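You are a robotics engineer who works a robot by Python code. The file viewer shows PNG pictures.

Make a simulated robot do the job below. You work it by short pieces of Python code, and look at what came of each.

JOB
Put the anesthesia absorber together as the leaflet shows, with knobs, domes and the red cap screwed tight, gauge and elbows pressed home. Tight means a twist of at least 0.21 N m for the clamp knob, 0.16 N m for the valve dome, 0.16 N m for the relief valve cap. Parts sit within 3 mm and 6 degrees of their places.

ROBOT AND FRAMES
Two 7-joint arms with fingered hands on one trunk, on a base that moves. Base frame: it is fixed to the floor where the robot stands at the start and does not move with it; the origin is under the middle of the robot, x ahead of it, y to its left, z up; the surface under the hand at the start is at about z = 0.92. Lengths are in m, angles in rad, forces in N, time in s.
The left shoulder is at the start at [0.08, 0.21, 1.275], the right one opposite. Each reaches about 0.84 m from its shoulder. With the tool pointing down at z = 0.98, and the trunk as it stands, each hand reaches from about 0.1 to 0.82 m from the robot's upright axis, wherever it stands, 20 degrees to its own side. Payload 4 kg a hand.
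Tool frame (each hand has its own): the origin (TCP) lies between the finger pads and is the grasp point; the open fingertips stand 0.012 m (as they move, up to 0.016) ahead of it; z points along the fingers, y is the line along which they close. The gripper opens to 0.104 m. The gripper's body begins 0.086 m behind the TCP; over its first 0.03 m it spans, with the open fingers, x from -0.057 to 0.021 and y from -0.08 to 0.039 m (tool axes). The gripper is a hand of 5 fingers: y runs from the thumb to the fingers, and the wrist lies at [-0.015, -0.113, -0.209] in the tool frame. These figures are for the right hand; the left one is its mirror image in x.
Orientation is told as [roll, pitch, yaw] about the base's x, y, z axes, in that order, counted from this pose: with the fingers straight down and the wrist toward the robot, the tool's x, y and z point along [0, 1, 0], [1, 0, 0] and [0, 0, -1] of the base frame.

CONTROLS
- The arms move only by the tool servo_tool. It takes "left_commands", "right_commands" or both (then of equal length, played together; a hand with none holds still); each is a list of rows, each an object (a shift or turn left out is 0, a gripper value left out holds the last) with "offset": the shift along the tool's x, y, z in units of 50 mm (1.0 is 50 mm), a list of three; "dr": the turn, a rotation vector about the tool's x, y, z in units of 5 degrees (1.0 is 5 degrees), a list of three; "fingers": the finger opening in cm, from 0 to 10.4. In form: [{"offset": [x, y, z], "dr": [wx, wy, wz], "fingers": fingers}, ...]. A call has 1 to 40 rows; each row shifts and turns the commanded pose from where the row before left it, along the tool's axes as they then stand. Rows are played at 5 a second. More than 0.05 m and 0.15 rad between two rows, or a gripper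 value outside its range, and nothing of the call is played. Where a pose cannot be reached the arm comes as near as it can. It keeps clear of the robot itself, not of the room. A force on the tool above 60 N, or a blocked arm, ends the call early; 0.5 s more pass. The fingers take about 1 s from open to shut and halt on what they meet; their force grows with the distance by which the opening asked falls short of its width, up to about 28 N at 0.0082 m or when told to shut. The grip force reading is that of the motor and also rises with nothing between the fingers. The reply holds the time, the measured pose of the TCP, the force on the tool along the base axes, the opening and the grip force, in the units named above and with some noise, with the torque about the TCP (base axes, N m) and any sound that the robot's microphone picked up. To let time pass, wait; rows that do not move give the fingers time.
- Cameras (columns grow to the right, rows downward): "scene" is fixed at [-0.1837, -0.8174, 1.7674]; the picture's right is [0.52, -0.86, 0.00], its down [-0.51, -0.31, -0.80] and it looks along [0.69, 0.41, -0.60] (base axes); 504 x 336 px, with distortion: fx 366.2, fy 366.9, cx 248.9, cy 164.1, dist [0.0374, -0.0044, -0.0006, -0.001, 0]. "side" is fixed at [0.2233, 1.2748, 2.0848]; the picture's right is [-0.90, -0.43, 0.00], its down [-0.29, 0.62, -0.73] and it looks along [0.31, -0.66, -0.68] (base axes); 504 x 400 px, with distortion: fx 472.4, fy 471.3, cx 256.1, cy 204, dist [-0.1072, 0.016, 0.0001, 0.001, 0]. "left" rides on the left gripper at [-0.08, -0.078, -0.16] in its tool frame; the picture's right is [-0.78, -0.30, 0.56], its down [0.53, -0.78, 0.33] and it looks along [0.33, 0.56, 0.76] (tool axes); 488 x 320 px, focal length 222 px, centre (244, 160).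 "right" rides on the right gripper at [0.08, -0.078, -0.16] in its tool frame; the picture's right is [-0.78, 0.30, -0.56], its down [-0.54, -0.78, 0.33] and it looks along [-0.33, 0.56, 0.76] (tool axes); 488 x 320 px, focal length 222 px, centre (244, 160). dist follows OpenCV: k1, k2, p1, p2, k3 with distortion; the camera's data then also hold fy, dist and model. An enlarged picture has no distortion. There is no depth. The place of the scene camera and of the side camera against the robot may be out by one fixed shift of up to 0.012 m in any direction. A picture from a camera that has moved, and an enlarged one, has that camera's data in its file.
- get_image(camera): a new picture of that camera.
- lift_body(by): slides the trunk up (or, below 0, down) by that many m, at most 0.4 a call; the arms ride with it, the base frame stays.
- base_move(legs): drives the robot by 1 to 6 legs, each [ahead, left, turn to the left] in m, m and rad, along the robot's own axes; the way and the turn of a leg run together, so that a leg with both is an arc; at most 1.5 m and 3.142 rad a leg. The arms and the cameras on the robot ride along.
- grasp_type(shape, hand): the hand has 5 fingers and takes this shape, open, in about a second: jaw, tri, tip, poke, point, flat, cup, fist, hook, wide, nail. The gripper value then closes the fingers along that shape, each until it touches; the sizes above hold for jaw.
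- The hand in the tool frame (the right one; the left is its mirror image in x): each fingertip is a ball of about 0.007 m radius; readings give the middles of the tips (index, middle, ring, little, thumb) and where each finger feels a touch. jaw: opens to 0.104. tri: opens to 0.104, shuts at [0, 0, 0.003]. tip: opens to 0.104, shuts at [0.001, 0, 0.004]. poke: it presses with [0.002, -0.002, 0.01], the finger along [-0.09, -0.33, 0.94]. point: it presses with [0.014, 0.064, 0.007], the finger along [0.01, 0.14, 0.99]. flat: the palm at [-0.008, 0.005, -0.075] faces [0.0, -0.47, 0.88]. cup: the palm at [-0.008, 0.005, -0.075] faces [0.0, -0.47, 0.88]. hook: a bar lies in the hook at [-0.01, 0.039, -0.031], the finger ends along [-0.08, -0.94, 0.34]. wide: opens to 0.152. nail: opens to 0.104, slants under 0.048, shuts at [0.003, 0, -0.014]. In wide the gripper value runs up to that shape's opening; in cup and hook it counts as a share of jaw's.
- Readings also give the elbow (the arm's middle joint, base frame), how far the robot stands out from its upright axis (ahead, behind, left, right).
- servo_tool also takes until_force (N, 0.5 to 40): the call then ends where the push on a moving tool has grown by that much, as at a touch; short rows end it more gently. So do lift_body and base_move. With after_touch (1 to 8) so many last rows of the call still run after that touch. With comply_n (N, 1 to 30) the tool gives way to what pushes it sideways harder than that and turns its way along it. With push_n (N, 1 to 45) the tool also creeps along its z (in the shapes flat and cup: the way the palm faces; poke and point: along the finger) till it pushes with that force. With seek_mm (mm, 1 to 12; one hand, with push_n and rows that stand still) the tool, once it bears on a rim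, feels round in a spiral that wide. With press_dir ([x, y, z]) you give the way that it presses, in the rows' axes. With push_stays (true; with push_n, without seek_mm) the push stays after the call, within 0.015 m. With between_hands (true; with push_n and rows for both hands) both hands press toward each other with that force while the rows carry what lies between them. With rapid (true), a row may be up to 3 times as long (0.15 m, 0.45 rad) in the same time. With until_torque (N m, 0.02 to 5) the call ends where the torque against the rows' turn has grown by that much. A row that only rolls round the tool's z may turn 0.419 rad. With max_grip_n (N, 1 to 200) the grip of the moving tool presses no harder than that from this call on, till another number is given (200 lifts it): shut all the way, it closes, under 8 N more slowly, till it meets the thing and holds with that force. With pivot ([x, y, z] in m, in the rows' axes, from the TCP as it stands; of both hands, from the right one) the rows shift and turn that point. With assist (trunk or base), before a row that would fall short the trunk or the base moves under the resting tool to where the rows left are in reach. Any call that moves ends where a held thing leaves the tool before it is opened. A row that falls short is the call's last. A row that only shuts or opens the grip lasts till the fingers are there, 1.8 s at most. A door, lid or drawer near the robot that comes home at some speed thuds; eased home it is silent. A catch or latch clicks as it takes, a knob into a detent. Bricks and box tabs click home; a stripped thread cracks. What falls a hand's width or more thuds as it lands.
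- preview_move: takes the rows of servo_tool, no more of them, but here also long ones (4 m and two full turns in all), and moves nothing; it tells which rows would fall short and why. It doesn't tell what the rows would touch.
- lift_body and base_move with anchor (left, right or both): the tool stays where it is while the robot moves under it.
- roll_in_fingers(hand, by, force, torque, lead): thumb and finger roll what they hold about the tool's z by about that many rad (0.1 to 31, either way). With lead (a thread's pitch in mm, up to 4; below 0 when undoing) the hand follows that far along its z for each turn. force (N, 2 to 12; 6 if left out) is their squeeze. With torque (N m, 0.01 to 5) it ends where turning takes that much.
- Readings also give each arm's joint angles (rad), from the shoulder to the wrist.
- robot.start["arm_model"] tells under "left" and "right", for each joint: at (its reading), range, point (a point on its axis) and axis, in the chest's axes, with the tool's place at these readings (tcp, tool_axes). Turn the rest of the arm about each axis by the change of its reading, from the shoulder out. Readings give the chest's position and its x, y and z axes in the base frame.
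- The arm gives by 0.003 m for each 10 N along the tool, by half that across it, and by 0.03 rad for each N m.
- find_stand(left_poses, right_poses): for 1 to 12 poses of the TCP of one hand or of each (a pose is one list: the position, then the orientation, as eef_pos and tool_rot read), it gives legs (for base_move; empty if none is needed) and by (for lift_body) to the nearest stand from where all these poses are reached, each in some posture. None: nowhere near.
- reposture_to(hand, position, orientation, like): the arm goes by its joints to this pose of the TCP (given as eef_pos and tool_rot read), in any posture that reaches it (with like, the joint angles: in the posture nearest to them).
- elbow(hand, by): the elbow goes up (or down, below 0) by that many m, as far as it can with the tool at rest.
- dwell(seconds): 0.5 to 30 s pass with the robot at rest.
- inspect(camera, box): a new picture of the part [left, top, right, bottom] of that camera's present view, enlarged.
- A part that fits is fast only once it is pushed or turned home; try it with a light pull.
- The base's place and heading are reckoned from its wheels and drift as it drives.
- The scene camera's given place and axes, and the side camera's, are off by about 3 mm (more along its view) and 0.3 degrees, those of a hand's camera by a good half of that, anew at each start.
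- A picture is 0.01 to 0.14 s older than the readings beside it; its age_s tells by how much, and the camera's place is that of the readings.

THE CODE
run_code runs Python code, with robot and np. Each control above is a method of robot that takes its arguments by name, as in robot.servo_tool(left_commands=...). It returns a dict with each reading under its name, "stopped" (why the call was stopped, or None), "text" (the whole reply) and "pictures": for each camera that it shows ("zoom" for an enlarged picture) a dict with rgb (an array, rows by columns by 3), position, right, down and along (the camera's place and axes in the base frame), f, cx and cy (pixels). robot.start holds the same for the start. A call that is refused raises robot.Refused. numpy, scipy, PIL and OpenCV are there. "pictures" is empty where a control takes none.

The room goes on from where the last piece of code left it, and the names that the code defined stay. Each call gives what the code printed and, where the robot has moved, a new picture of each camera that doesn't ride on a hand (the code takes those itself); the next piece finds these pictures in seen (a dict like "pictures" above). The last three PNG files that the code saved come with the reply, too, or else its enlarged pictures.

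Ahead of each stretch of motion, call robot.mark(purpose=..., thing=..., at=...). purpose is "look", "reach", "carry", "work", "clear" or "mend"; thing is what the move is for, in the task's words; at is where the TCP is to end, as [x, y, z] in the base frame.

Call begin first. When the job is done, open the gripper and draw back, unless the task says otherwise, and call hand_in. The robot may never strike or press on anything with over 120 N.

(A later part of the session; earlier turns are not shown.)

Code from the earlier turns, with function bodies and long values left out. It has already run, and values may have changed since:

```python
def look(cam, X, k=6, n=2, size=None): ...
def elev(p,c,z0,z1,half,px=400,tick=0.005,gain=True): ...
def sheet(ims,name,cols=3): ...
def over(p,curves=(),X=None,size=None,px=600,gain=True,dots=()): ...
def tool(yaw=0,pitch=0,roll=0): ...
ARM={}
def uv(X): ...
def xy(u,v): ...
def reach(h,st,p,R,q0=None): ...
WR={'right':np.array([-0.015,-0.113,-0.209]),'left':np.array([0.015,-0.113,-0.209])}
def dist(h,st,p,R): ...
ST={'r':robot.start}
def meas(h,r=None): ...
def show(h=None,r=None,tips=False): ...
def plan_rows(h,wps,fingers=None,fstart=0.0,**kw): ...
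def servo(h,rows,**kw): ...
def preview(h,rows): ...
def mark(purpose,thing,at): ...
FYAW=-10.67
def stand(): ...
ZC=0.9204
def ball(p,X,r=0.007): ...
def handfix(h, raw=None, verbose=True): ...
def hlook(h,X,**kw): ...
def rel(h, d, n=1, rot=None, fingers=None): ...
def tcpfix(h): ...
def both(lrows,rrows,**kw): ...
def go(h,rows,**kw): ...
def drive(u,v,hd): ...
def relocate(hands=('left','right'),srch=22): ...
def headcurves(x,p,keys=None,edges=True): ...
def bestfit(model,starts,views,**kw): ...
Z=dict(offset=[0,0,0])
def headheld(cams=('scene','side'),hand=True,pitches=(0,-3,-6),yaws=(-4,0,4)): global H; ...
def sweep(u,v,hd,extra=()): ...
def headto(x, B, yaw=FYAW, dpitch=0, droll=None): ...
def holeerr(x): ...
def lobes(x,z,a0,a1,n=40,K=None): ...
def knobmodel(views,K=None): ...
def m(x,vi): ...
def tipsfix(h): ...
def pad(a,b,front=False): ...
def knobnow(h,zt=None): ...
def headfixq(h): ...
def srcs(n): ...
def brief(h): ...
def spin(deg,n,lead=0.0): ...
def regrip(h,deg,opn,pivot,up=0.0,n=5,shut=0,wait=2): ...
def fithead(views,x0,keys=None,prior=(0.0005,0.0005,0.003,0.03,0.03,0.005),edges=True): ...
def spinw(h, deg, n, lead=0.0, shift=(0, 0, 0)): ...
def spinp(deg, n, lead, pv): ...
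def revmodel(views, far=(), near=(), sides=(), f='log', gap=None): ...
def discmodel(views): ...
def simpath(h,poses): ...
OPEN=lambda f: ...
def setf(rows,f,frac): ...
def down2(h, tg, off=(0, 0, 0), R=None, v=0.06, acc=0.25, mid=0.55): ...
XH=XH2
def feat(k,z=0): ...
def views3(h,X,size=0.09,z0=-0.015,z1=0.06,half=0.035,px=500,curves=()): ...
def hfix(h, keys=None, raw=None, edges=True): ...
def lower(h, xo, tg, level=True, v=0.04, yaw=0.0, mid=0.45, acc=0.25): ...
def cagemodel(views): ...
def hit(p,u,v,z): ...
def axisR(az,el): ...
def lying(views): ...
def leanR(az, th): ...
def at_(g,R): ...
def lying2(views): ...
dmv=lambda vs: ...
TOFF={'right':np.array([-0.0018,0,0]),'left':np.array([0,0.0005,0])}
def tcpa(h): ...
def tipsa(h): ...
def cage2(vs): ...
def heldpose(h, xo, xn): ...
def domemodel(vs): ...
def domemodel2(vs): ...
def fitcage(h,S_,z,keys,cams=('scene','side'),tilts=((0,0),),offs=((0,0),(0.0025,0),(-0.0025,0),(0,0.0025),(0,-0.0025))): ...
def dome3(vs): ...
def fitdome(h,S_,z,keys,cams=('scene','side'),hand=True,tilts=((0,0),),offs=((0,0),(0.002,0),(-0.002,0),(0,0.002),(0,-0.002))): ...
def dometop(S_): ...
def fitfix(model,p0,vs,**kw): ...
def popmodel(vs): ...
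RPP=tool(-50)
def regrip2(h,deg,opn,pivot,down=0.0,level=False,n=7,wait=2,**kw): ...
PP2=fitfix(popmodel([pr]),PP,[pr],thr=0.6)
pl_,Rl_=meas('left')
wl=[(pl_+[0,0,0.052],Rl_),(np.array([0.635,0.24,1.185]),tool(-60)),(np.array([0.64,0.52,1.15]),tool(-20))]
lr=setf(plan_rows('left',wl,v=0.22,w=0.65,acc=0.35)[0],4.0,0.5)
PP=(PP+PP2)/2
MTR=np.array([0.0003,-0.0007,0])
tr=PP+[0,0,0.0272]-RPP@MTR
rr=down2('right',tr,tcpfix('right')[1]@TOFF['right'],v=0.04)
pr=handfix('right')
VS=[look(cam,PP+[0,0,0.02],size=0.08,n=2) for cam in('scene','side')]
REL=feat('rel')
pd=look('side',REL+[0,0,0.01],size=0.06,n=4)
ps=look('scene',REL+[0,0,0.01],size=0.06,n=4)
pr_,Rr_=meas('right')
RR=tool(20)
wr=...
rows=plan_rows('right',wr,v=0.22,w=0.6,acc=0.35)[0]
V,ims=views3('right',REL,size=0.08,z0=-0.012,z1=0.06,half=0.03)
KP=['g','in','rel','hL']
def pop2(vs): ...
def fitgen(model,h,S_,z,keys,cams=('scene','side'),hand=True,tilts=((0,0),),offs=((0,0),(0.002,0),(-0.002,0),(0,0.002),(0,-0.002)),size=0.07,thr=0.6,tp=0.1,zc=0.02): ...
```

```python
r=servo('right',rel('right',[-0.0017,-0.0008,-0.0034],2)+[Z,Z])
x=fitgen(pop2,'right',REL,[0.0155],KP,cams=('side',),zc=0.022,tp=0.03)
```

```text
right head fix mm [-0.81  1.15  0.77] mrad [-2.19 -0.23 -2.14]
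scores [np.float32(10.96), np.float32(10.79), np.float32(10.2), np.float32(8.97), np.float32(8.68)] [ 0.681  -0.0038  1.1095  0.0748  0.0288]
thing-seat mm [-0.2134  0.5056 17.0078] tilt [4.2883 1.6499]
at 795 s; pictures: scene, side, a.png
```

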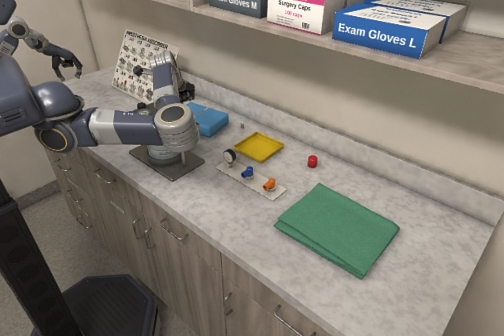

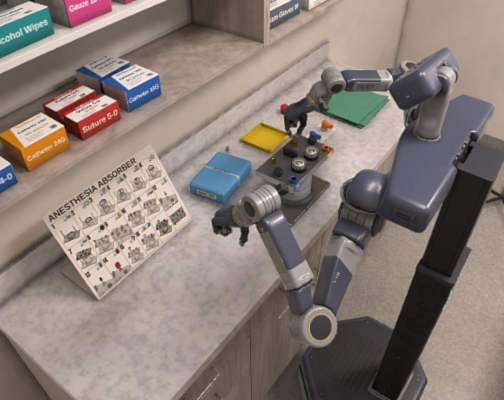

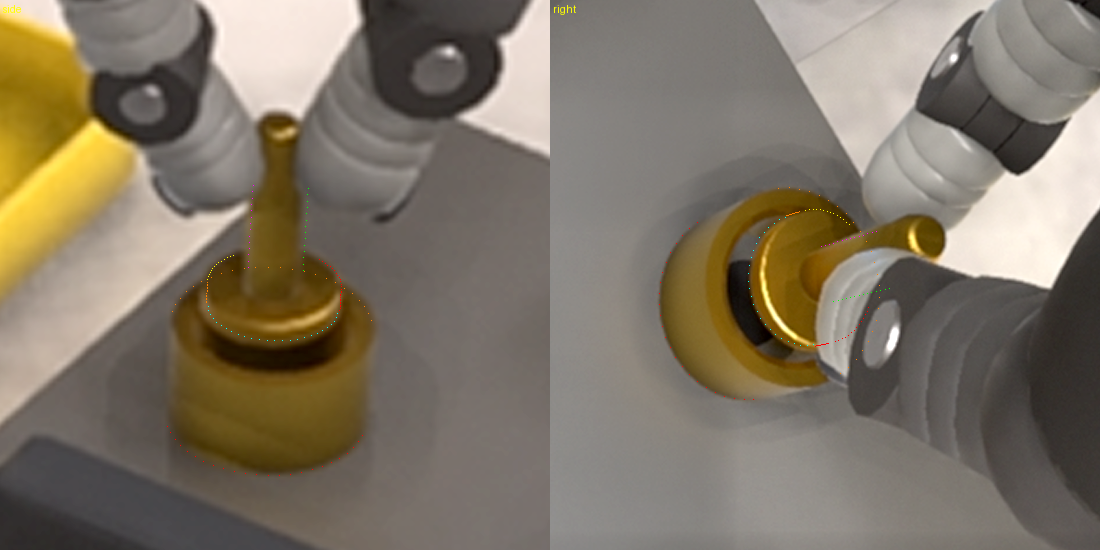

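```python
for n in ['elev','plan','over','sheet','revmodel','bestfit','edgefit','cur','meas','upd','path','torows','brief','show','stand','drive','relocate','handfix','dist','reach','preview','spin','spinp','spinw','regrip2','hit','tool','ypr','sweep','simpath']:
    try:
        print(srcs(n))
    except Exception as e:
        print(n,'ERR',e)
V,ims=views3('right',REL,size=0.07,z0=-0.005,z1=0.055,half=0.03)
sheet(ims,'a.png')
```

```text
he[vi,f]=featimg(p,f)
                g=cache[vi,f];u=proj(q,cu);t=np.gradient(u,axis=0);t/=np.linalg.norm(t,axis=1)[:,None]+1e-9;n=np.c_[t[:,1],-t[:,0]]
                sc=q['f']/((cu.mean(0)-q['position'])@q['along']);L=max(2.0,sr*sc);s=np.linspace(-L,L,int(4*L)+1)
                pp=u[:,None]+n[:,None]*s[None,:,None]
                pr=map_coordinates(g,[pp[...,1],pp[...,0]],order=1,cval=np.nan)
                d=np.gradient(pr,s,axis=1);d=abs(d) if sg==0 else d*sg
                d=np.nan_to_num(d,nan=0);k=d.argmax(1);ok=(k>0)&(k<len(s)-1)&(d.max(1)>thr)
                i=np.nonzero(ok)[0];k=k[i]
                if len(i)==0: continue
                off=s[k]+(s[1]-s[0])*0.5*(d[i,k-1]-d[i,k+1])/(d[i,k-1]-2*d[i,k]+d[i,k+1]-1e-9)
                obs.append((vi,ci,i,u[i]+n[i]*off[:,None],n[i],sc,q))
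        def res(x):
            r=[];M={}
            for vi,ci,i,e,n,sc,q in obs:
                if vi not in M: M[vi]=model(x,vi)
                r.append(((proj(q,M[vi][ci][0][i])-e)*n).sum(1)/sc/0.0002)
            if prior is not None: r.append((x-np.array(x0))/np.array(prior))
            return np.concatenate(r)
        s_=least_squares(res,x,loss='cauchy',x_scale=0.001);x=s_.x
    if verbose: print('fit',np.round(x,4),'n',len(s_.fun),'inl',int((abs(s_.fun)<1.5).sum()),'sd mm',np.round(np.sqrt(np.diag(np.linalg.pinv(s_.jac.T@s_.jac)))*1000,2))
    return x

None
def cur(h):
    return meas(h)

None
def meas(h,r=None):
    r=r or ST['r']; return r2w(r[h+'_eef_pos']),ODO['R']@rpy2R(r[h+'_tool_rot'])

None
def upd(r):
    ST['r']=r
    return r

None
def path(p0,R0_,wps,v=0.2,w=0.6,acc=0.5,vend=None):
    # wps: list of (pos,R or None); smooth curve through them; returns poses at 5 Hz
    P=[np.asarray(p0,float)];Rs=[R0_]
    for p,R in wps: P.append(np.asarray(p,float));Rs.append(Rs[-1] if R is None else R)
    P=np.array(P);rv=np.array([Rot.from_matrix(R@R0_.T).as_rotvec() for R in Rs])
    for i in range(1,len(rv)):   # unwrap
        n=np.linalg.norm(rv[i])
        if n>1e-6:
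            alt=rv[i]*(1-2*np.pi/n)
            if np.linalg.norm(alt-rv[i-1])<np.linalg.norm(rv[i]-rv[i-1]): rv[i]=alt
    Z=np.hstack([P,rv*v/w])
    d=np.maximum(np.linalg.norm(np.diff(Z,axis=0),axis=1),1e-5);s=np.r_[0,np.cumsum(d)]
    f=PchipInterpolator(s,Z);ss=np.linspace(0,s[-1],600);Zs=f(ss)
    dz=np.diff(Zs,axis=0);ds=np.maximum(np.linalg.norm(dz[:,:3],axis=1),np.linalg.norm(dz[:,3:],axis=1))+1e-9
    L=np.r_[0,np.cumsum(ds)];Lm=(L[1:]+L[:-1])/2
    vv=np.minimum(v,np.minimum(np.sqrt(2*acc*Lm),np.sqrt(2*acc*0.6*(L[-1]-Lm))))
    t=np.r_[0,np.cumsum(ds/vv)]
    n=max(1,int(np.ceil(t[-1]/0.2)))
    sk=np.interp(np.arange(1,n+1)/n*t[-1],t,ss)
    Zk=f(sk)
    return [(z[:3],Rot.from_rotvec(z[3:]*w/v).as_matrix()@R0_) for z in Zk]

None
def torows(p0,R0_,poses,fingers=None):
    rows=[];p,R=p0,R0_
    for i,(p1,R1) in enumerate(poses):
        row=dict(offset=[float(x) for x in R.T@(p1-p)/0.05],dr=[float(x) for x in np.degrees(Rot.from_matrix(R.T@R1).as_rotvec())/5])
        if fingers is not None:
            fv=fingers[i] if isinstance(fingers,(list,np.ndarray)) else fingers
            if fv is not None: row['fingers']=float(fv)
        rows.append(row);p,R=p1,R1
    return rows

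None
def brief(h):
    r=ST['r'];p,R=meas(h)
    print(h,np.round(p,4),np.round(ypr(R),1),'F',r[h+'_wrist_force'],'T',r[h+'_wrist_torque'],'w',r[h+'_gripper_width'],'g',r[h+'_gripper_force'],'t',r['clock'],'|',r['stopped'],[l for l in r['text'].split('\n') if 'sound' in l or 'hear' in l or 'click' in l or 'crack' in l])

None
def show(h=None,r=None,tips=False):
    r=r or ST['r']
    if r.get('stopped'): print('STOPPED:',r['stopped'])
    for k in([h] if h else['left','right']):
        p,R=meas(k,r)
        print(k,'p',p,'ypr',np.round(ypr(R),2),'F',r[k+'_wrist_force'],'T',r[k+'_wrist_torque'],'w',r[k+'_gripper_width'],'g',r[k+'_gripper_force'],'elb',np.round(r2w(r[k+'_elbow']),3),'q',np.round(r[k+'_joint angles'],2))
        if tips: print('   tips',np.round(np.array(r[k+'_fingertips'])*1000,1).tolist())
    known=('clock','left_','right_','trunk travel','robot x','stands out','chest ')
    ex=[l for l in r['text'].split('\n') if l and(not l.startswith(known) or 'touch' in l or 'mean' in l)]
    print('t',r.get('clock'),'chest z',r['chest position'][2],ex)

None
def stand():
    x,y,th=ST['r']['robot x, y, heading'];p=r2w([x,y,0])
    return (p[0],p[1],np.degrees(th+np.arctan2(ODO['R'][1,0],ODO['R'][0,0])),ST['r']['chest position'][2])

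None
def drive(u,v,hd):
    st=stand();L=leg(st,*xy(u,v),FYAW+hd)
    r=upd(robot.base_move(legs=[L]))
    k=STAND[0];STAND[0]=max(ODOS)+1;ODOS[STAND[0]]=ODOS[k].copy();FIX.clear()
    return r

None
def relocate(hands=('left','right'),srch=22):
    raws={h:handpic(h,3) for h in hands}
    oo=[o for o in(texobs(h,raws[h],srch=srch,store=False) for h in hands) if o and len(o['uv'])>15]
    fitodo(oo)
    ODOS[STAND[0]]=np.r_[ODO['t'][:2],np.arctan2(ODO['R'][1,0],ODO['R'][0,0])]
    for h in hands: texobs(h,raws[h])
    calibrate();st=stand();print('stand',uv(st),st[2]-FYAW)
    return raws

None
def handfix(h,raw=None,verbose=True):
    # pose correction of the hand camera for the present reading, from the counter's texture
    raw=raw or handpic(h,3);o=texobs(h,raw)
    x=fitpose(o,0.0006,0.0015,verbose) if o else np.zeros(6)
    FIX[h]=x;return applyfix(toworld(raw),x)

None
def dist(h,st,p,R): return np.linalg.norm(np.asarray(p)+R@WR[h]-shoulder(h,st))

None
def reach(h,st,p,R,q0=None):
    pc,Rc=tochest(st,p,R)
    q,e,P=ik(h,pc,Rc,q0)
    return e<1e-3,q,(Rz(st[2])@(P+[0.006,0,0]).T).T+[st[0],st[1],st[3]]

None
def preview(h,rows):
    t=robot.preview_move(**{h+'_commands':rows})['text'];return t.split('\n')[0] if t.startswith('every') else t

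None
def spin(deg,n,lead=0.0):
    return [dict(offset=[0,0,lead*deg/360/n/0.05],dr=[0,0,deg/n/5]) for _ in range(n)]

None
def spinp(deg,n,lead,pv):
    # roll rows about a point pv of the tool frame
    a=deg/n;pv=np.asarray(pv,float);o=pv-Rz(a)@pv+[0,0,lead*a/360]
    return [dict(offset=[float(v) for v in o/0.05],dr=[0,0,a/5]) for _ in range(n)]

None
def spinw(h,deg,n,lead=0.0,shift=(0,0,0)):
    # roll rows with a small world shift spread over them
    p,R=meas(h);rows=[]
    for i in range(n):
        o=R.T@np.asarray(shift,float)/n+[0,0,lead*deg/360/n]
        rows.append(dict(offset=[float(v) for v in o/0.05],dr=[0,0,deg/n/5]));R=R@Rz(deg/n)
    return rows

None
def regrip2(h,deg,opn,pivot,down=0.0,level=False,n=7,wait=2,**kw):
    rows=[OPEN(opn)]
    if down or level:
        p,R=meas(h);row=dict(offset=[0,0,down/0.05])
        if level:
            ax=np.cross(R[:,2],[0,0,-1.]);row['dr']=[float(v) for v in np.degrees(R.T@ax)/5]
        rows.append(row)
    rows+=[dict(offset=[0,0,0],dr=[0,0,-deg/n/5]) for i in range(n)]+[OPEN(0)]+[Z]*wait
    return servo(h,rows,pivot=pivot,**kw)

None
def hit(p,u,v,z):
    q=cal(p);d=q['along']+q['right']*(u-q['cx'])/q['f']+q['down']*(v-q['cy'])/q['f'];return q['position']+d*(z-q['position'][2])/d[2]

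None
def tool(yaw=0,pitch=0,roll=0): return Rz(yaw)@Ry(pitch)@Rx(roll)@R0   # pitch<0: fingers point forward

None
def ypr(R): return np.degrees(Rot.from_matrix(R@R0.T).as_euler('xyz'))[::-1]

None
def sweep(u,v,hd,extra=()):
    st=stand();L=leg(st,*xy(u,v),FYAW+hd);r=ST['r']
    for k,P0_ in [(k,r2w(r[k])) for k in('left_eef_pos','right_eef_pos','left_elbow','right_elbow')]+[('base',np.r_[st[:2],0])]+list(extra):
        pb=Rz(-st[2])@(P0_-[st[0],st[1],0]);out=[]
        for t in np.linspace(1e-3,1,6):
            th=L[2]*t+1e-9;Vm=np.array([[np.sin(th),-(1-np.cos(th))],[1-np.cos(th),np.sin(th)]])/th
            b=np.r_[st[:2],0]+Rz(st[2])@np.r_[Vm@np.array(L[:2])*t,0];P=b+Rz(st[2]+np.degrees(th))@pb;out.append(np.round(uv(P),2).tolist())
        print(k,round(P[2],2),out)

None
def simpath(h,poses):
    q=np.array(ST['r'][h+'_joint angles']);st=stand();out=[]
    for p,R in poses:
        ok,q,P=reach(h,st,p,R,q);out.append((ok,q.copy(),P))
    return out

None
at 795 s; pictures: a.png
```

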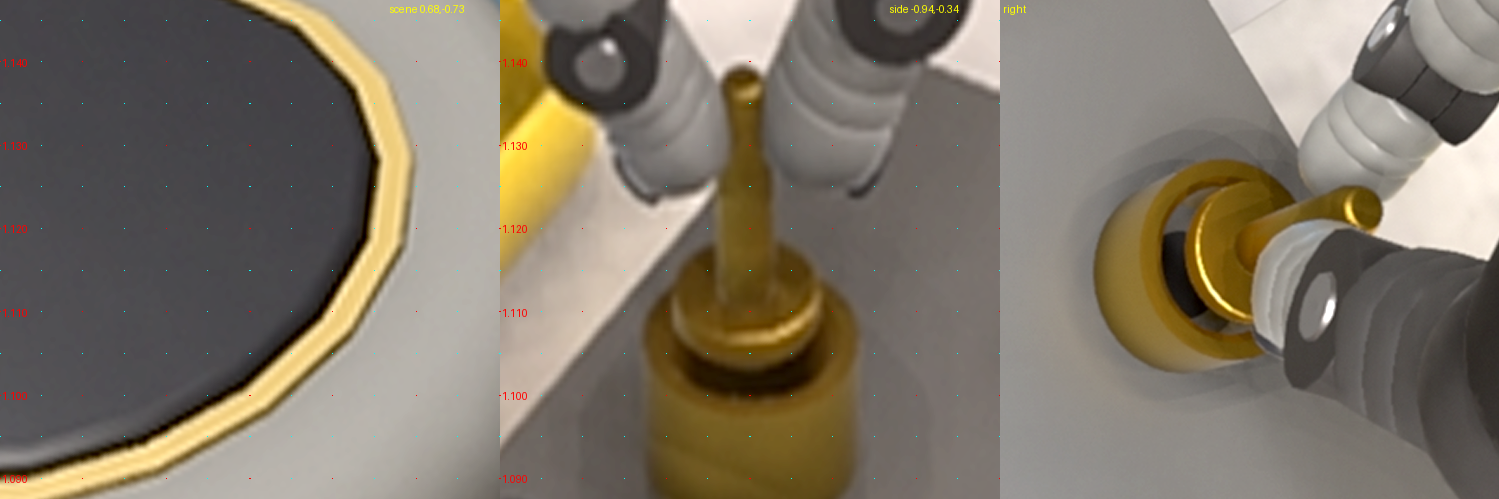

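```python
x=fitgen(pop2,'right',REL,[0.016,0.017],KP,cams=('side',),zc=0.022,tp=0.03)
show('right',tips=True)
```

```text
right head fix mm [-0.44  1.16  1.04] mrad [-1.77  1.73 -2.68]
scores [np.float32(11.08), np.float32(11.01), np.float32(10.9), np.float32(10.86), np.float32(10.55), np.float32(10.3), np.float32(10.11), np.float32(10.05), np.float32(10.05), np.float32(9.74)] [ 0.681  -0.0039  1.1093  0.1035  0.0037]
thing-seat mm [-0.1832  0.4859 16.8786] tilt [5.928  0.2141]
right p [ 0.6822 -0.0048  1.1355] ypr [19.86  0.   -0.11] F [-0.4, -0.2, -0.2] T [-0.01, -0.02, -0.01] w 0.0028 g 3.9 elb [ 0.373 -0.275  1.301] q [ 0.93  1.68 -1.38  1.84  1.46 -1.13  0.44]
   tips [[1.8, 9.6, 4.2], [-8.3, -4.2, -55.0], [-25.0, -5.2, -62.1], [-36.1, -5.7, -68.2], [-0.5, -8.8, 2.6]]
t 794.7 chest z 1.273 ['left_mean force: [0.06, -0.19, -0.34]', 'right_mean force: [0.03, 0.15, -0.51]', 'right_touch: [[0.0009, 0.0045, 0.0052], -, -, -, [0.0014, -0.0027, 0.0034]]', "right joints allow a turn about the tool's z of: [0.175, -2.618]"]
at 795 s; pictures: a.png
```

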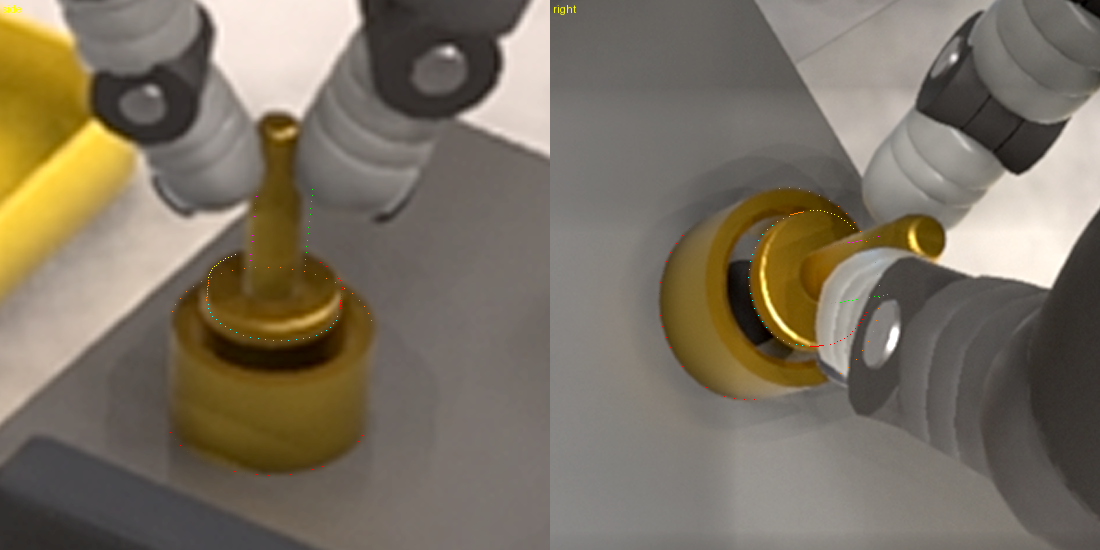

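```python
mark('carry','poppet',REL+[0,0,0.026])
rows=rel('right',[0.0,-0.0004,-0.002],1)+rel('right',[0,0,-0.016],8)
r=servo('right',rows,until_force=2.0);brief('right')
V,ims=views3('right',REL,size=0.07,z0=-0.005,z1=0.055,half=0.03)
sheet(ims[1:],'a.png')
```

```text
right [ 0.6822 -0.0054  1.1187] [19.9 -0.1 -0.1] F [-0.4, 0.0, -0.4] T [-0.01, 0.01, 0.01] w 0.0032 g 4.2 t 797.2 | stopped in row 9 (right hand): the force on the tool changed by as much as was asked; the commanded pose now lies on the row's line, as far along as the tool got []
at 798 s; pictures: scene, side, a.png
```

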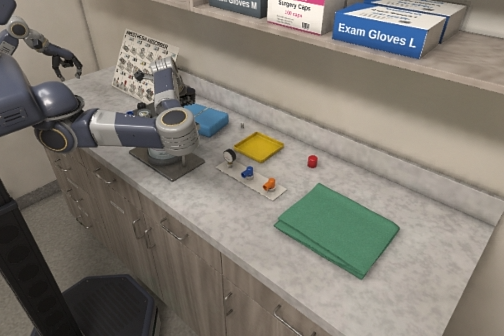

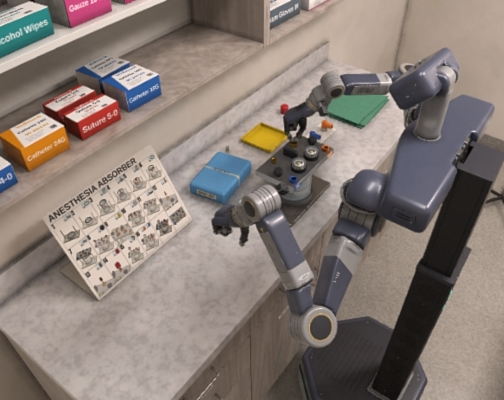

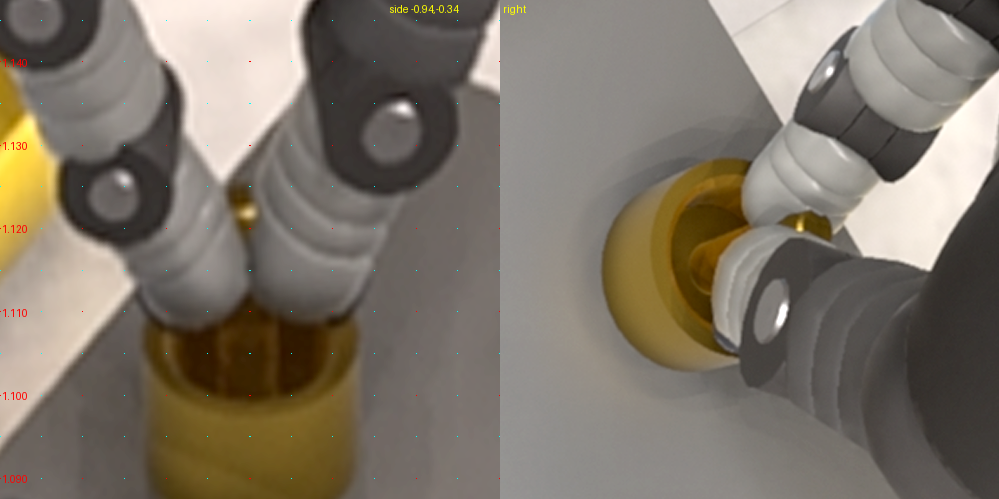

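```python
mark('clear','poppet',[0.682,-0.005,1.19])
r=servo('right',[OPEN(1.8),Z]);brief('right')
p,R=meas('right')
rows,_=plan_rows('right',[(p+[0,0,0.065],R)],v=0.12,acc=0.3)
r=go('right',rows);brief('right')
V,ims=views3('right',REL,size=0.07,z0=-0.005,z1=0.055,half=0.03)
sheet(ims[1:],'a.png')
```

```text
right [ 0.6822 -0.0055  1.1189] [19.9 -0.1 -0.1] F [-0.2, 0.1, -0.2] T [0.01, -0.02, -0.01] w 0.016 g 0.1 t 799.3 | None []
right [ 0.684  -0.0044  1.1846] [20.  -0.2 -0.1] F [0.0, 0.8, -0.9] T [-0.01, 0.05, 0.05] w 0.0159 g 0.0 t 801.0 | None []
at 801 s; pictures: scene, side, a.png
```

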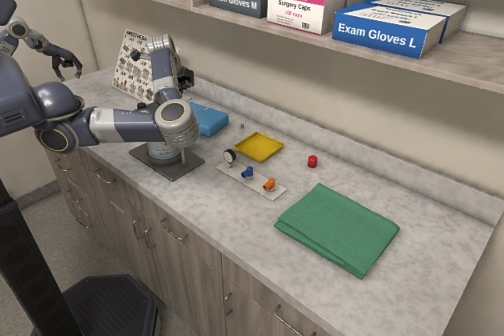

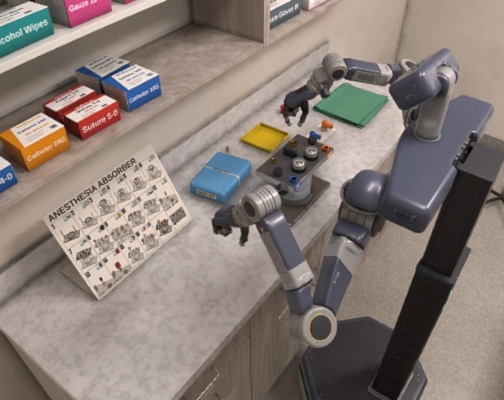

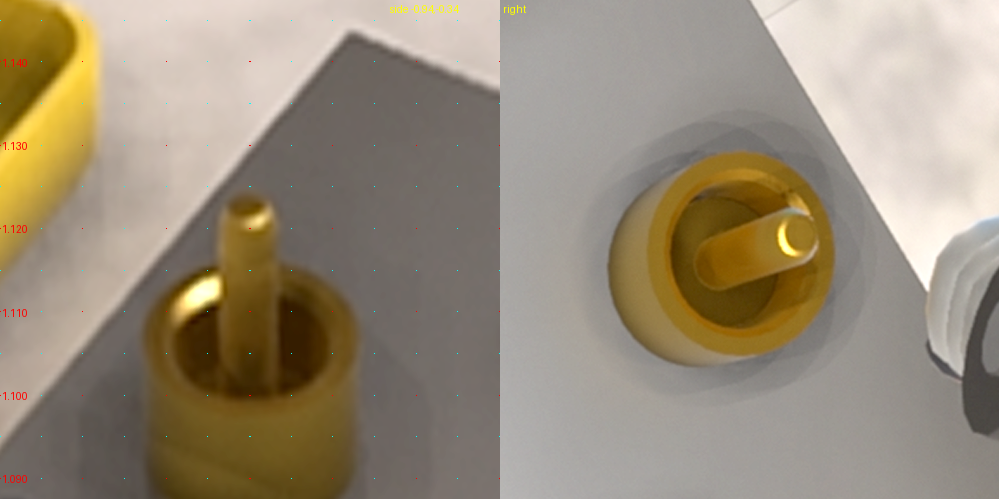

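```python
z=robot.inspect(camera='side',box=[60,215,190,300])['pictures']['zoom']
from PIL import Image
Image.fromarray(z['rgb']).save('b.png');print(z['rgb'].shape)
SPR=np.array([0.988,-0.073,ZC]);CAP=np.array([0.8945,-0.445,ZC])
ims=[]
for X in(SPR,CAP):
    for cam in('scene','side'):
        p=look(cam,X+[0,0,0.02],size=0.09,n=3);ims.append(elev(p,X,ZC-0.015,ZC+0.055,0.035,px=380))
sheet(ims,'a.png')
print(uv(SPR),uv(CAP),uv(REL),stand(),uv(stand()))
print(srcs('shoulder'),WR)
```

```text
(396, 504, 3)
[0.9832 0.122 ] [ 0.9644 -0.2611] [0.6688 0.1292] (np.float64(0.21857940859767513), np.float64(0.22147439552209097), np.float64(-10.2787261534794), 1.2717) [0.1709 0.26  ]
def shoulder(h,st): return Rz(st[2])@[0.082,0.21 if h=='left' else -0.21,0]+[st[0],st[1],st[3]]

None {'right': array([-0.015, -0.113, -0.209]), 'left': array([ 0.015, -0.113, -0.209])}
at 801 s; pictures: b.png, a.png
```

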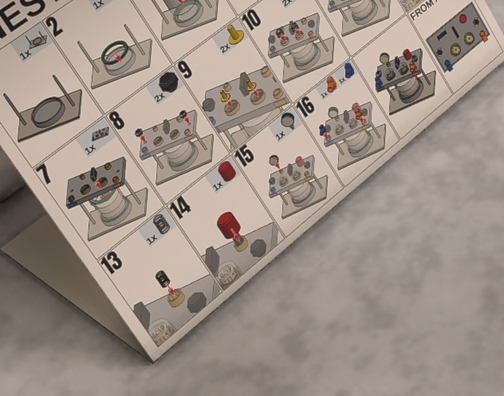

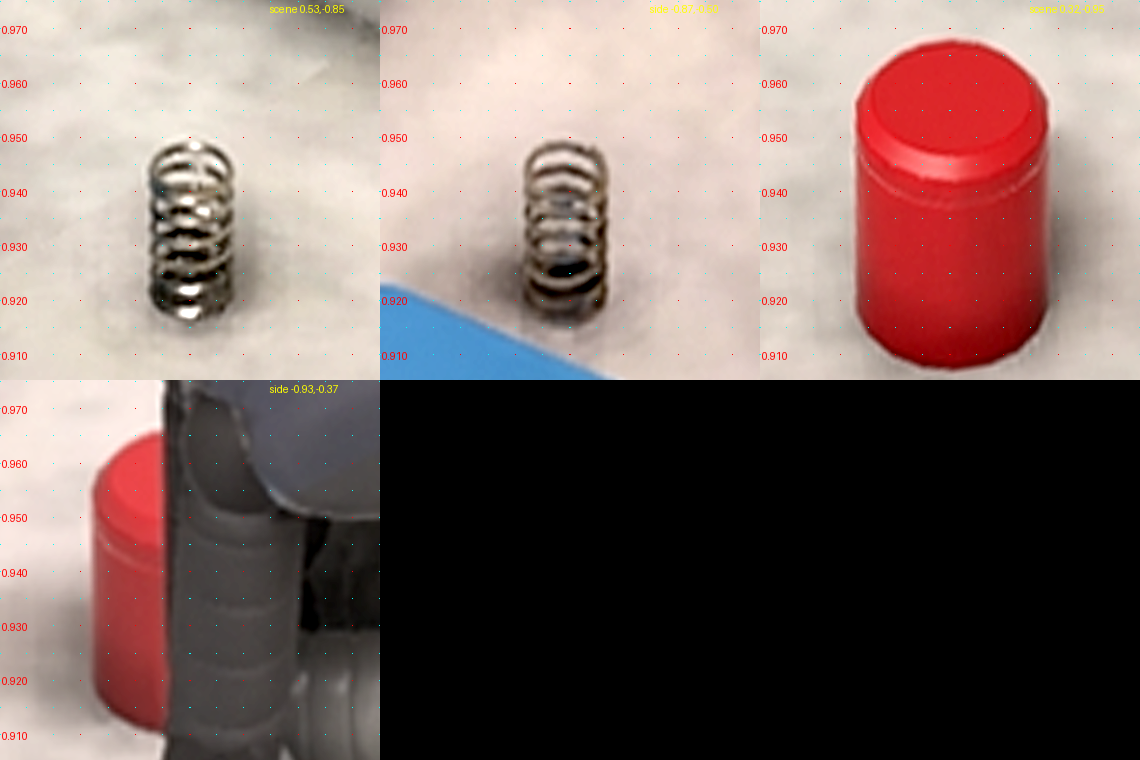

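```python
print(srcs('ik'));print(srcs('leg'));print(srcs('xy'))
GA=np.array([0.723,-0.183,0.98]);EB=np.array([0.7033,-0.2837,0.962]);EO=np.array([0.6849,-0.3821,0.962])
for hd in(10,20,25,30,35):
    for v in(0.0,0.05,0.1,0.15):
        st=(*xy(0.155,v),FYAW+hd,1.272);o=[]
        for nm,P in(('spr',SPR+[0,0,0.022]),('cap',CAP+[0,0,0.028])):
            ds=[(dist('right',st,P,tool(y)),y) for y in range(-60,61,5)];o.append('%s %.3f y%d'%(nm,*min(ds)))
        ds=[dist('right',st,REL+[0,0,0.04],tool(FYAW+hd+y)) for y in(-20,20,60,100,140)]
        o.append('rel '+str(np.round(ds,2)))
        o.append('ga %.2f g %.2f in %.2f out %.2f eo %.2f'%tuple(dist('right',st,P,tool(FYAW)) for P in(GA,feat('g')+[0,0,0.06],feat('in')+[0,0,0.04],feat('out')+[0,0,0.04],EO)))
        print(hd,v,*o)
```

```text
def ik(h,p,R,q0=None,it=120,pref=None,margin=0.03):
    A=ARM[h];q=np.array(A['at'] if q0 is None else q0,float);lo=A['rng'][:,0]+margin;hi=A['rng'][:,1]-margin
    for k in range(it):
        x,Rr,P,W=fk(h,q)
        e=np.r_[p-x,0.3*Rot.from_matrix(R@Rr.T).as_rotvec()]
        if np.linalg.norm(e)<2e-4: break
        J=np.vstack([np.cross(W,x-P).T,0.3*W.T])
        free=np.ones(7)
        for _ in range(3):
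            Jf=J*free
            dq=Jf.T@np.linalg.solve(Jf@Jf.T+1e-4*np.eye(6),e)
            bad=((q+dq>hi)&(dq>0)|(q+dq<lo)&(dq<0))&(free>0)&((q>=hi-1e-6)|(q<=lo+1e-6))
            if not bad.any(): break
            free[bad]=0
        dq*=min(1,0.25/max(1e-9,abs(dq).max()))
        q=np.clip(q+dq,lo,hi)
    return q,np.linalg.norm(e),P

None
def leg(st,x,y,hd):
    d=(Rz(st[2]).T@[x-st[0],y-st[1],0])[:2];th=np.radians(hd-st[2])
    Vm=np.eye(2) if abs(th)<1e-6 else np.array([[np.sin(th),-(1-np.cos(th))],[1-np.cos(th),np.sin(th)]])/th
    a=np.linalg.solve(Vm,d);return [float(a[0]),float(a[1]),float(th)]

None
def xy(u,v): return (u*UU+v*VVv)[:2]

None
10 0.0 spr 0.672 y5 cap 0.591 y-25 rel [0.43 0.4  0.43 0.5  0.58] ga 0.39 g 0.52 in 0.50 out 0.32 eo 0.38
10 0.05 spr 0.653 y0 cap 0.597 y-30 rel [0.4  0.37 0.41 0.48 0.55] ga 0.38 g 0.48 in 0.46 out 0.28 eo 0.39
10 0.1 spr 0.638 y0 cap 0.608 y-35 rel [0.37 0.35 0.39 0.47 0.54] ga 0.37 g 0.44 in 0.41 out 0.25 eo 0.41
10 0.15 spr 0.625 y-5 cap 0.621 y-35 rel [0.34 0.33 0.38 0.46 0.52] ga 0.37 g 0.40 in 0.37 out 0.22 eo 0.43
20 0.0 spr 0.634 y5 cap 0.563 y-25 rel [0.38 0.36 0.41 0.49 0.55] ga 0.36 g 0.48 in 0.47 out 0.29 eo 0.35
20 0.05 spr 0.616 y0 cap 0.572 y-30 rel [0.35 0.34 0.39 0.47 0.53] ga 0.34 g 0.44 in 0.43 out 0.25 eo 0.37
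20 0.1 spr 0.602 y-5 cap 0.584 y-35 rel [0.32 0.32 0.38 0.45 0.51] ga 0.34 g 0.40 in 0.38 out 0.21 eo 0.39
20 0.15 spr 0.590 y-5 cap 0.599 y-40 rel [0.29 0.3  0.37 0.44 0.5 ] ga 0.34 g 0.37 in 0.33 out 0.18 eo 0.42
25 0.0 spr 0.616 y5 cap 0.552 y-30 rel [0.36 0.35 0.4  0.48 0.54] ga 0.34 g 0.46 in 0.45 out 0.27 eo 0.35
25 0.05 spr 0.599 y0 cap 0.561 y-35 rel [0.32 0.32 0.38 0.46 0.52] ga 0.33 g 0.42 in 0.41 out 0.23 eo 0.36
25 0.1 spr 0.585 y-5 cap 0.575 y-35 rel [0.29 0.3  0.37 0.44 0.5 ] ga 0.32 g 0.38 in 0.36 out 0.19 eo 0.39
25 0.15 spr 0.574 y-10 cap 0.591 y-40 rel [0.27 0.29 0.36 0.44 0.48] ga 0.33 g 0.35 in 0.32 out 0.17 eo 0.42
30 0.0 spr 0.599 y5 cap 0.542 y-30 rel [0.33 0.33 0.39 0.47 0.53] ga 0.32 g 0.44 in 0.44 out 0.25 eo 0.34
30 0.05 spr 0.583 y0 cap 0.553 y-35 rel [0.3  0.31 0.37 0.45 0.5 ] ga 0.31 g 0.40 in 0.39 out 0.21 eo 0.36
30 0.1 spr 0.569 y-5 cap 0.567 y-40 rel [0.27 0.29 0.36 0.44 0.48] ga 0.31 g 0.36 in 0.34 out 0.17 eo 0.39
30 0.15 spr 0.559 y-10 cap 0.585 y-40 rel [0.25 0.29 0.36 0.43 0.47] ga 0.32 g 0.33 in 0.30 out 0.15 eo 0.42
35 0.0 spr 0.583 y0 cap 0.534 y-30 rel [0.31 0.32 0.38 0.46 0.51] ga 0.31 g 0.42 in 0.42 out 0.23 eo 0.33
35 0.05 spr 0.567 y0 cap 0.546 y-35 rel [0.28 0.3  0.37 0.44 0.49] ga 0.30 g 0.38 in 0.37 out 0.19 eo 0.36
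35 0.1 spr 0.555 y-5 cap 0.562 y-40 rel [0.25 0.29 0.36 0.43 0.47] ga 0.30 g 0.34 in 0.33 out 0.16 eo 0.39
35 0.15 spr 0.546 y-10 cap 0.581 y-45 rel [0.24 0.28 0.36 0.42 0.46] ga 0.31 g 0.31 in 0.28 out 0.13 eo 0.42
at 801 s; pictures: none, as the robot has not moved
```

```python
print(ARM['right']['rng'].T);print([l for l in ST['r']['text'].split('\n') if 'stands out' in l])
q0=np.array(ST['r']['right_joint angles'])
def chain(st,poses,q=q0,h='right'):
    for nm,p,R in poses:
        ok,q,P=reach(h,st,p,R,q);rng=ARM[h]['rng'];m=np.minimum(q-rng[:,0],rng[:,1]-q)
        print('  ',nm,ok,np.round(q,2),'margin %.2f j%d'%(m.min(),m.argmin()),'d %.3f'%dist(h,st,p,R))
for v,hd in((0.06,30),):
    st=(*xy(0.155,v),FYAW+hd,1.272);print(v,hd)
    chain(st,[('rel',REL+[0,0,0.09],tool(20)),('spr',SPR+[0,0,0.08],tool(0)),('spr',SPR+[0,0,0.022],tool(0)),('rel',REL+[0,0,0.04],tool(20)),('cap',CAP+[0,0,0.08],tool(-25)),('cap',CAP+[0,0,0.028],tool(-25)),('rel',REL+[0,0,0.04],tool(80)),('rel',REL+[0,0,0.04],tool(150)),('rel',REL+[0,0,0.04],tool(80)),('rel',REL+[0,0,0.04],tool(10)),('ga',GA,tool(-11)),('g',feat('g')+[0,0,0.06],tool(-11)),('ga',GA,tool(79)),('g',feat('g')+[0,0,0.06],tool(79)),('eb',EB,tool(79)),('in',feat('in')+[0,0,0.04],tool(79)),('eo',EO,tool(79)),('out',feat('out')+[0,0,0.04],tool(79))])
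sweep(0.155,0.06,30)
```

```text
[[-1.8675 -1.1519 -2.5656  0.0349 -2.8623 -2.0071 -3.002 ]
 [ 1.8675  2.1642  2.5656  2.5656  2.8623  2.0071  3.002 ]]
['stands out: [0.551, 0.27, 0.548, 0.523]']
0.06 30
   rel True [ 1.05  1.81 -1.25  1.94  1.4  -1.39  0.95] margin 0.35 j1 d 0.307
   spr True [ 0.5   1.45 -1.54  0.52  1.21 -0.88  0.46] margin 0.48 j3 d 0.570
   spr True [ 0.45  1.35 -1.55  0.41  1.2  -0.77  0.44] margin 0.38 j3 d 0.580
   rel True [ 1.05  1.73 -1.39  2.    1.26 -1.3   1.01] margin 0.43 j1 d 0.291
   cap True [ 1.21  1.43 -1.53  0.71  1.24 -0.88  0.36] margin 0.66 j0 d 0.549
   cap True [ 1.18  1.35 -1.56  0.64  1.21 -0.78  0.35] margin 0.60 j3 d 0.558
   rel True [ 1.09  1.57 -1.32  1.67  1.9  -1.24 -0.49] margin 0.59 j1 d 0.373
   rel True [ 0.68  1.57 -1.3   1.1   2.11 -1.94 -1.66] margin 0.06 j5 d 0.490
   rel True [ 1.1   1.6  -1.34  1.67  1.92 -1.22 -0.5 ] margin 0.57 j1 d 0.373
   rel True [ 1.01  1.99 -1.55  2.    1.34 -1.19  1.3 ] margin 0.18 j1 d 0.290
   ga True [ 1.34  1.67 -1.99  1.92  0.81 -0.95  1.46] margin 0.49 j1 d 0.312
   g True [ 0.4   1.92 -1.6   1.58  1.28 -1.63  1.69] margin 0.24 j1 d 0.395
   ga True [ 1.39  1.38 -1.64  1.36  2.   -1.19 -1.21] margin 0.47 j0 d 0.442
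   g True [ 0.73  1.79 -1.5   1.45  1.99 -1.05 -0.35] margin 0.38 j1 d 0.423
   eb True [ 1.54  1.34 -1.62  1.19  2.02 -1.35 -1.48] margin 0.33 j0 d 0.473
   in True [ 0.6   1.84 -1.55  1.71  1.79 -0.91  0.09] margin 0.33 j1 d 0.364
   eo True [ 1.57  1.36 -1.59  0.92  2.06 -1.52 -1.74] margin 0.29 j0 d 0.520
   out True [ 1.42  1.77 -1.37  2.11  2.07 -1.03 -0.38] margin 0.40 j1 d 0.262
left_eef_pos 1.15 [[0.53, 0.64], [0.47, 0.63], [0.42, 0.62], [0.37, 0.61], [0.32, 0.59], [0.28, 0.56]]
right_eef_pos 1.18 [[0.67, 0.13], [0.67, 0.14], [0.67, 0.16], [0.67, 0.17], [0.66, 0.18], [0.65, 0.19]]
left_elbow 1.15 [[0.22, 0.75], [0.15, 0.71], [0.1, 0.67], [0.04, 0.62], [-0.0, 0.56], [-0.05, 0.51]]
right_elbow 1.31 [[0.43, -0.19], [0.46, -0.2], [0.49, -0.21], [0.53, -0.21], [0.57, -0.21], [0.6, -0.21]]
base 0.0 [[0.17, 0.26], [0.16, 0.22], [0.15, 0.18], [0.15, 0.14], [0.15, 0.1], [0.16, 0.06]]
at 801 s; pictures: none, as the robot has not moved
```

```python
mark('reach','spring',SPR+[0,0,0.022])
r=drive(0.155,0.08,30);show()
raws=relocate()
sheet([raws[h]['rgb'] for h in raws],'a.png')
```

```text
left p [0.3915 0.5132 1.1506] ypr [8.63 0.   0.17] F [0.1, 0.4, -0.6] T [-0.02, 0.0, -0.03] w 0.0397 g 0.1 elb [0.066 0.525 1.147] q [ 1.61  1.19 -0.86  2.07  1.44 -1.71  0.08]
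right p [0.6817 0.0721 1.1838] ypr [48.74 -0.06 -0.11] F [-0.4, 0.1, -0.2] T [0.0, -0.03, 0.03] w 0.0159 g 0.0 elb [ 0.545 -0.304  1.307] q [ 0.9   1.71 -1.22  1.78  1.54 -1.28  0.4 ]
t 803.4 chest z 1.2709 []
left n 1135 map-minus-seen mm [-6.38  7.31] mad [2.44 1.01] at [0.88 0.69]
right n 439 map-minus-seen mm [-4.73  6.94] mad [0.52 0.63] at [0.79 0.43]
odo [ -4.7393 -12.7832] 0.34467420977067686 med res mm 0.452076319597261
left n 1182 map-minus-seen mm [ 0.18 -0.13] mad [0.49 0.29] at [0.88 0.69]
right n 464 map-minus-seen mm [-0.27  0.5 ] mad [0.25 0.22] at [0.79 0.43]
left [ 0.9 -0.2  2.4  0.5 -0.   0.9] right [ 2.5 -0.3 -0.6 -0.7  1.3  1.8] odo [ -4.9 -12.3   5. ]
stand [0.1488 0.0797] 29.522372645242747
at 803 s; pictures: scene, side
```

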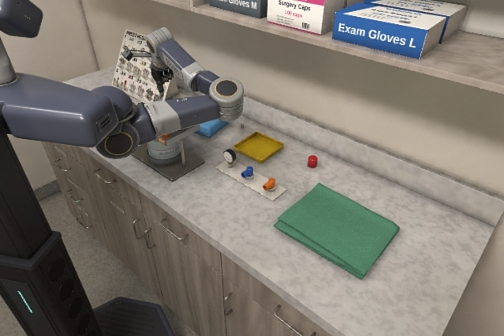

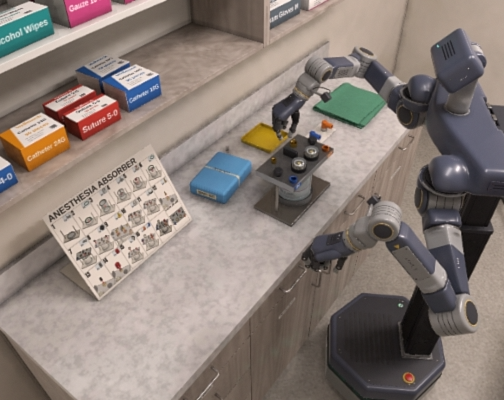

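```python
def sprmodel(vs): return revmodel(vs,far=[(0.0072,0.0245)],near=[(0.0072,0.0005)],sides=[(0.0075,0.003,0.023)],f='gray')
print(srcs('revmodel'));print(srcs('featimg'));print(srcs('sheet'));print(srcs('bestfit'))
tg=SPR+[0,0,0.0235]
rows,poses=plan_rows('right',[([0.80,0.0,1.175],tool(30)),(tg+[-0.01,0.0,0.085],tool(2)),(tg+[0,0,0.035],tool(0)),(tg,tool(0))],v=0.2)
sp=simpath('right',poses)
for (p,R),(ok,q,P) in zip(poses,sp): print(ok,np.round(p,3),np.round(q,2),'elb',np.round(P[3],3),'wr',np.round(P[5],3))
print(preview('right',rows))
```

```text
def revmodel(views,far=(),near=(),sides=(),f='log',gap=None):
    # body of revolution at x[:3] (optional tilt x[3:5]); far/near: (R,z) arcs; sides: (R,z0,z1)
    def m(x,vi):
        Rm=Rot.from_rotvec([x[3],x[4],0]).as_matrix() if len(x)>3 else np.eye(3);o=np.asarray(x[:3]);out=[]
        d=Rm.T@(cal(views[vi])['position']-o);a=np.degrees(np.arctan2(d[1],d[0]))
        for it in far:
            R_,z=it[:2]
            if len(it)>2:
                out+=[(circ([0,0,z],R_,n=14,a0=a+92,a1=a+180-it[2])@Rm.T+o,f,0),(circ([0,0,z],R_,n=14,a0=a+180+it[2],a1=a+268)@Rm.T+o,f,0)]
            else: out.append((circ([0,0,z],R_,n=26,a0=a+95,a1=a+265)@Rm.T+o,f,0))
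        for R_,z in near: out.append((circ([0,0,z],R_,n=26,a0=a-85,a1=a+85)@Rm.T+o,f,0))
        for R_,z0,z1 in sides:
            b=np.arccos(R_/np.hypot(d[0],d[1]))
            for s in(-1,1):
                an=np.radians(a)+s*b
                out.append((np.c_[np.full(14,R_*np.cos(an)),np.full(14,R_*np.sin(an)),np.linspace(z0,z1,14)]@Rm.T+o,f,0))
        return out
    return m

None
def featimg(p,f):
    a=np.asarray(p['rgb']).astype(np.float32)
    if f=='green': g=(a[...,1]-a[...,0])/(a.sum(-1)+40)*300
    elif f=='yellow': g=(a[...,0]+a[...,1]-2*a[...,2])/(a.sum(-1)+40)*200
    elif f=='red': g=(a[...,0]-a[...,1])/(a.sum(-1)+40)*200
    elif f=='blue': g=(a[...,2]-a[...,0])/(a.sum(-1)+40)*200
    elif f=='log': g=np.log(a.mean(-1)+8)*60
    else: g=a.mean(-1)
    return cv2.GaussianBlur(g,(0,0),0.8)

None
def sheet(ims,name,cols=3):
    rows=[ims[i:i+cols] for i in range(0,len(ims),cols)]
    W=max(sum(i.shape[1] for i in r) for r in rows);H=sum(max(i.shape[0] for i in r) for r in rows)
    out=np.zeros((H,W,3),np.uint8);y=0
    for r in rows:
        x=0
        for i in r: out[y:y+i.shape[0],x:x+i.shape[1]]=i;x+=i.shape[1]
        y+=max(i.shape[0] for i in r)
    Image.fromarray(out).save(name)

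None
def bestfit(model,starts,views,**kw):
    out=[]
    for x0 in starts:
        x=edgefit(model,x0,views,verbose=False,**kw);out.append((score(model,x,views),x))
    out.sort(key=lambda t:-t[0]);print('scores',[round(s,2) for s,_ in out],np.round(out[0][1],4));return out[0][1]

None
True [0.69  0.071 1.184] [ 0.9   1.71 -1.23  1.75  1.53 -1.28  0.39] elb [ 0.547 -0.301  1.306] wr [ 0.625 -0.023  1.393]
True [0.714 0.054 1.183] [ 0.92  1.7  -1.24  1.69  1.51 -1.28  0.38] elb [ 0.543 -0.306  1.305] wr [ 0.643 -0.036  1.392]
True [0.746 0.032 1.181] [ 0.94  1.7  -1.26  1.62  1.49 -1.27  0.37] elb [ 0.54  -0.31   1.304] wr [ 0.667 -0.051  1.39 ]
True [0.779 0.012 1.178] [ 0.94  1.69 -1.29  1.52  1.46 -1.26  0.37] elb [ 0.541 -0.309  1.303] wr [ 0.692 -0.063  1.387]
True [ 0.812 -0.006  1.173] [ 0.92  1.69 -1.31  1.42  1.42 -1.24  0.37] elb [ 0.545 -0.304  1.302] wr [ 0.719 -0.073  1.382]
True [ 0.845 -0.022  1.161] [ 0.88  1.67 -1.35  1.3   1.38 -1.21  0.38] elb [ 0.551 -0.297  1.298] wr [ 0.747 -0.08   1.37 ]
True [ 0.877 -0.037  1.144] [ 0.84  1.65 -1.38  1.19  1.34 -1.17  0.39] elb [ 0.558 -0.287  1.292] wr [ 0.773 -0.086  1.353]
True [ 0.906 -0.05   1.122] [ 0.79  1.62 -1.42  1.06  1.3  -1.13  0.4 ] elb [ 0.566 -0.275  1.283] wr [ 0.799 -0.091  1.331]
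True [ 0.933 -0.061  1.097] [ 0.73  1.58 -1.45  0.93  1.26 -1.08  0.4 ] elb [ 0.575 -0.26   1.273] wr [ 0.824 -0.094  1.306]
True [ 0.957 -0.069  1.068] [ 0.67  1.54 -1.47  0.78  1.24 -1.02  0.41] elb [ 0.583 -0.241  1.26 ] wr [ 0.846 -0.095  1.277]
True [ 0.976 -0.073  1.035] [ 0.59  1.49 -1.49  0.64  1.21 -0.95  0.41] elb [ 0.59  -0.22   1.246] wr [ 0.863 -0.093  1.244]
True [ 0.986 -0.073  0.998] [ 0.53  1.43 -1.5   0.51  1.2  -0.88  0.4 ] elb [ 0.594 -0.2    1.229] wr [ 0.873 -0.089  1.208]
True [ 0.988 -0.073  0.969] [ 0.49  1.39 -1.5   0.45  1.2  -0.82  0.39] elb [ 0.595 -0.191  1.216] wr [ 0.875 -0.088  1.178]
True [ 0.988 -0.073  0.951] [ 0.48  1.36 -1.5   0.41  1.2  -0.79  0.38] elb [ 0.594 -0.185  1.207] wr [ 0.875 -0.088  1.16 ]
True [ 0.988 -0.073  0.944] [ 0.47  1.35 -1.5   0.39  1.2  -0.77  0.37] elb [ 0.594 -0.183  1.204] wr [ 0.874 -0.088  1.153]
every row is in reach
at 803 s; pictures: scene, side
```

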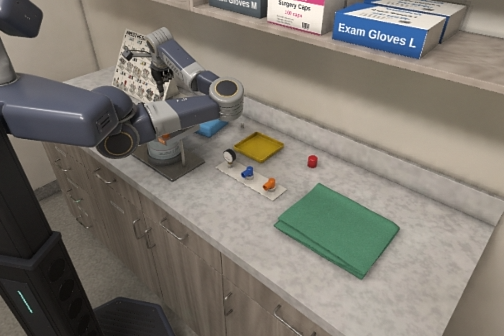

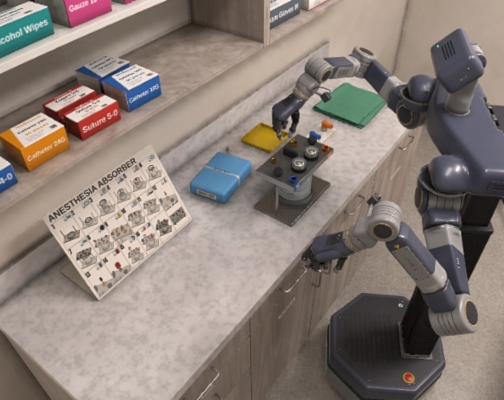

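```python
V=[look(cam,SPR+[0,0,0.012],size=0.06,n=3) for cam in('scene','side')]
sprmodel=lambda vs: revmodel(vs,far=[(0.0072,0.0245)],near=[(0.0072,0.0005)],sides=[(0.0074,0.003,0.023)],f='log')
mark('reach','spring',tg)
rows,poses=plan_rows('right',[([0.80,0.0,1.175],tool(30)),(tg+[-0.01,0.0,0.095],tool(2)),(tg+[0,0,0.03],tool(0))],v=0.2)
rows=setf(rows,3.0,0.4)
r=go('right',rows);show('right',tips=True)
ph=handfix('right')
pz=hlook('right',SPR+[0,0,0.015],size=0.08)
vs=V+[pz];cm=sprmodel(vs)
xs=bestfit(cm,[SPR+[i,j,0] for i,j in((0,0),(0.001,0),(-0.001,0),(0,0.001),(0,-0.001))],vs,prior=[0.003,0.003,0.0005],thr=0.6,srch=(0.002,0.0012,0.0008))
sheet([over(p,[c for c,f,s in cm(xs,i)],X=SPR+[0,0,0.015],size=0.06,px=480) for i,p in enumerate(vs)],'a.png')
print(xs,tcpa('right')[0],tipsa('right'))
```

```text
right p [ 0.9884 -0.0744  0.9741] ypr [ 0.17  0.11 -0.11] F [-0.1, 0.2, 0.6] T [0.02, 0.01, 0.01] w 0.0268 g 0.2 elb [ 0.591 -0.2    1.218] q [ 0.52  1.4  -1.5   0.5   1.18 -0.84  0.41]
   tips [[-0.7, 21.4, 3.9], [-9.3, -4.9, -46.9], [-24.9, -7.3, -54.8], [-36.0, -8.0, -61.9], [0.3, -23.1, 2.6]]
t 807.3 chest z 1.2695 ["right joints allow a turn about the tool's z of: [0.698, -0.524]"]
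right few matches 2
scores [np.float32(10.06), np.float32(10.06), np.float32(10.06), np.float32(10.06), np.float32(10.05)] [ 0.9886 -0.0728  0.9199]
[ 0.9886 -0.0728  0.9199] [ 0.9884 -0.0762  0.9741] [[ 1.0098 -0.0768  0.9702]
 [ 0.9836 -0.0854  1.021 ]
 [ 0.9813 -0.101   1.029 ]
 [ 0.9806 -0.1121  1.0361]
 [ 0.9653 -0.076   0.9715]]
at 807 s; pictures: scene, side, a.png
```

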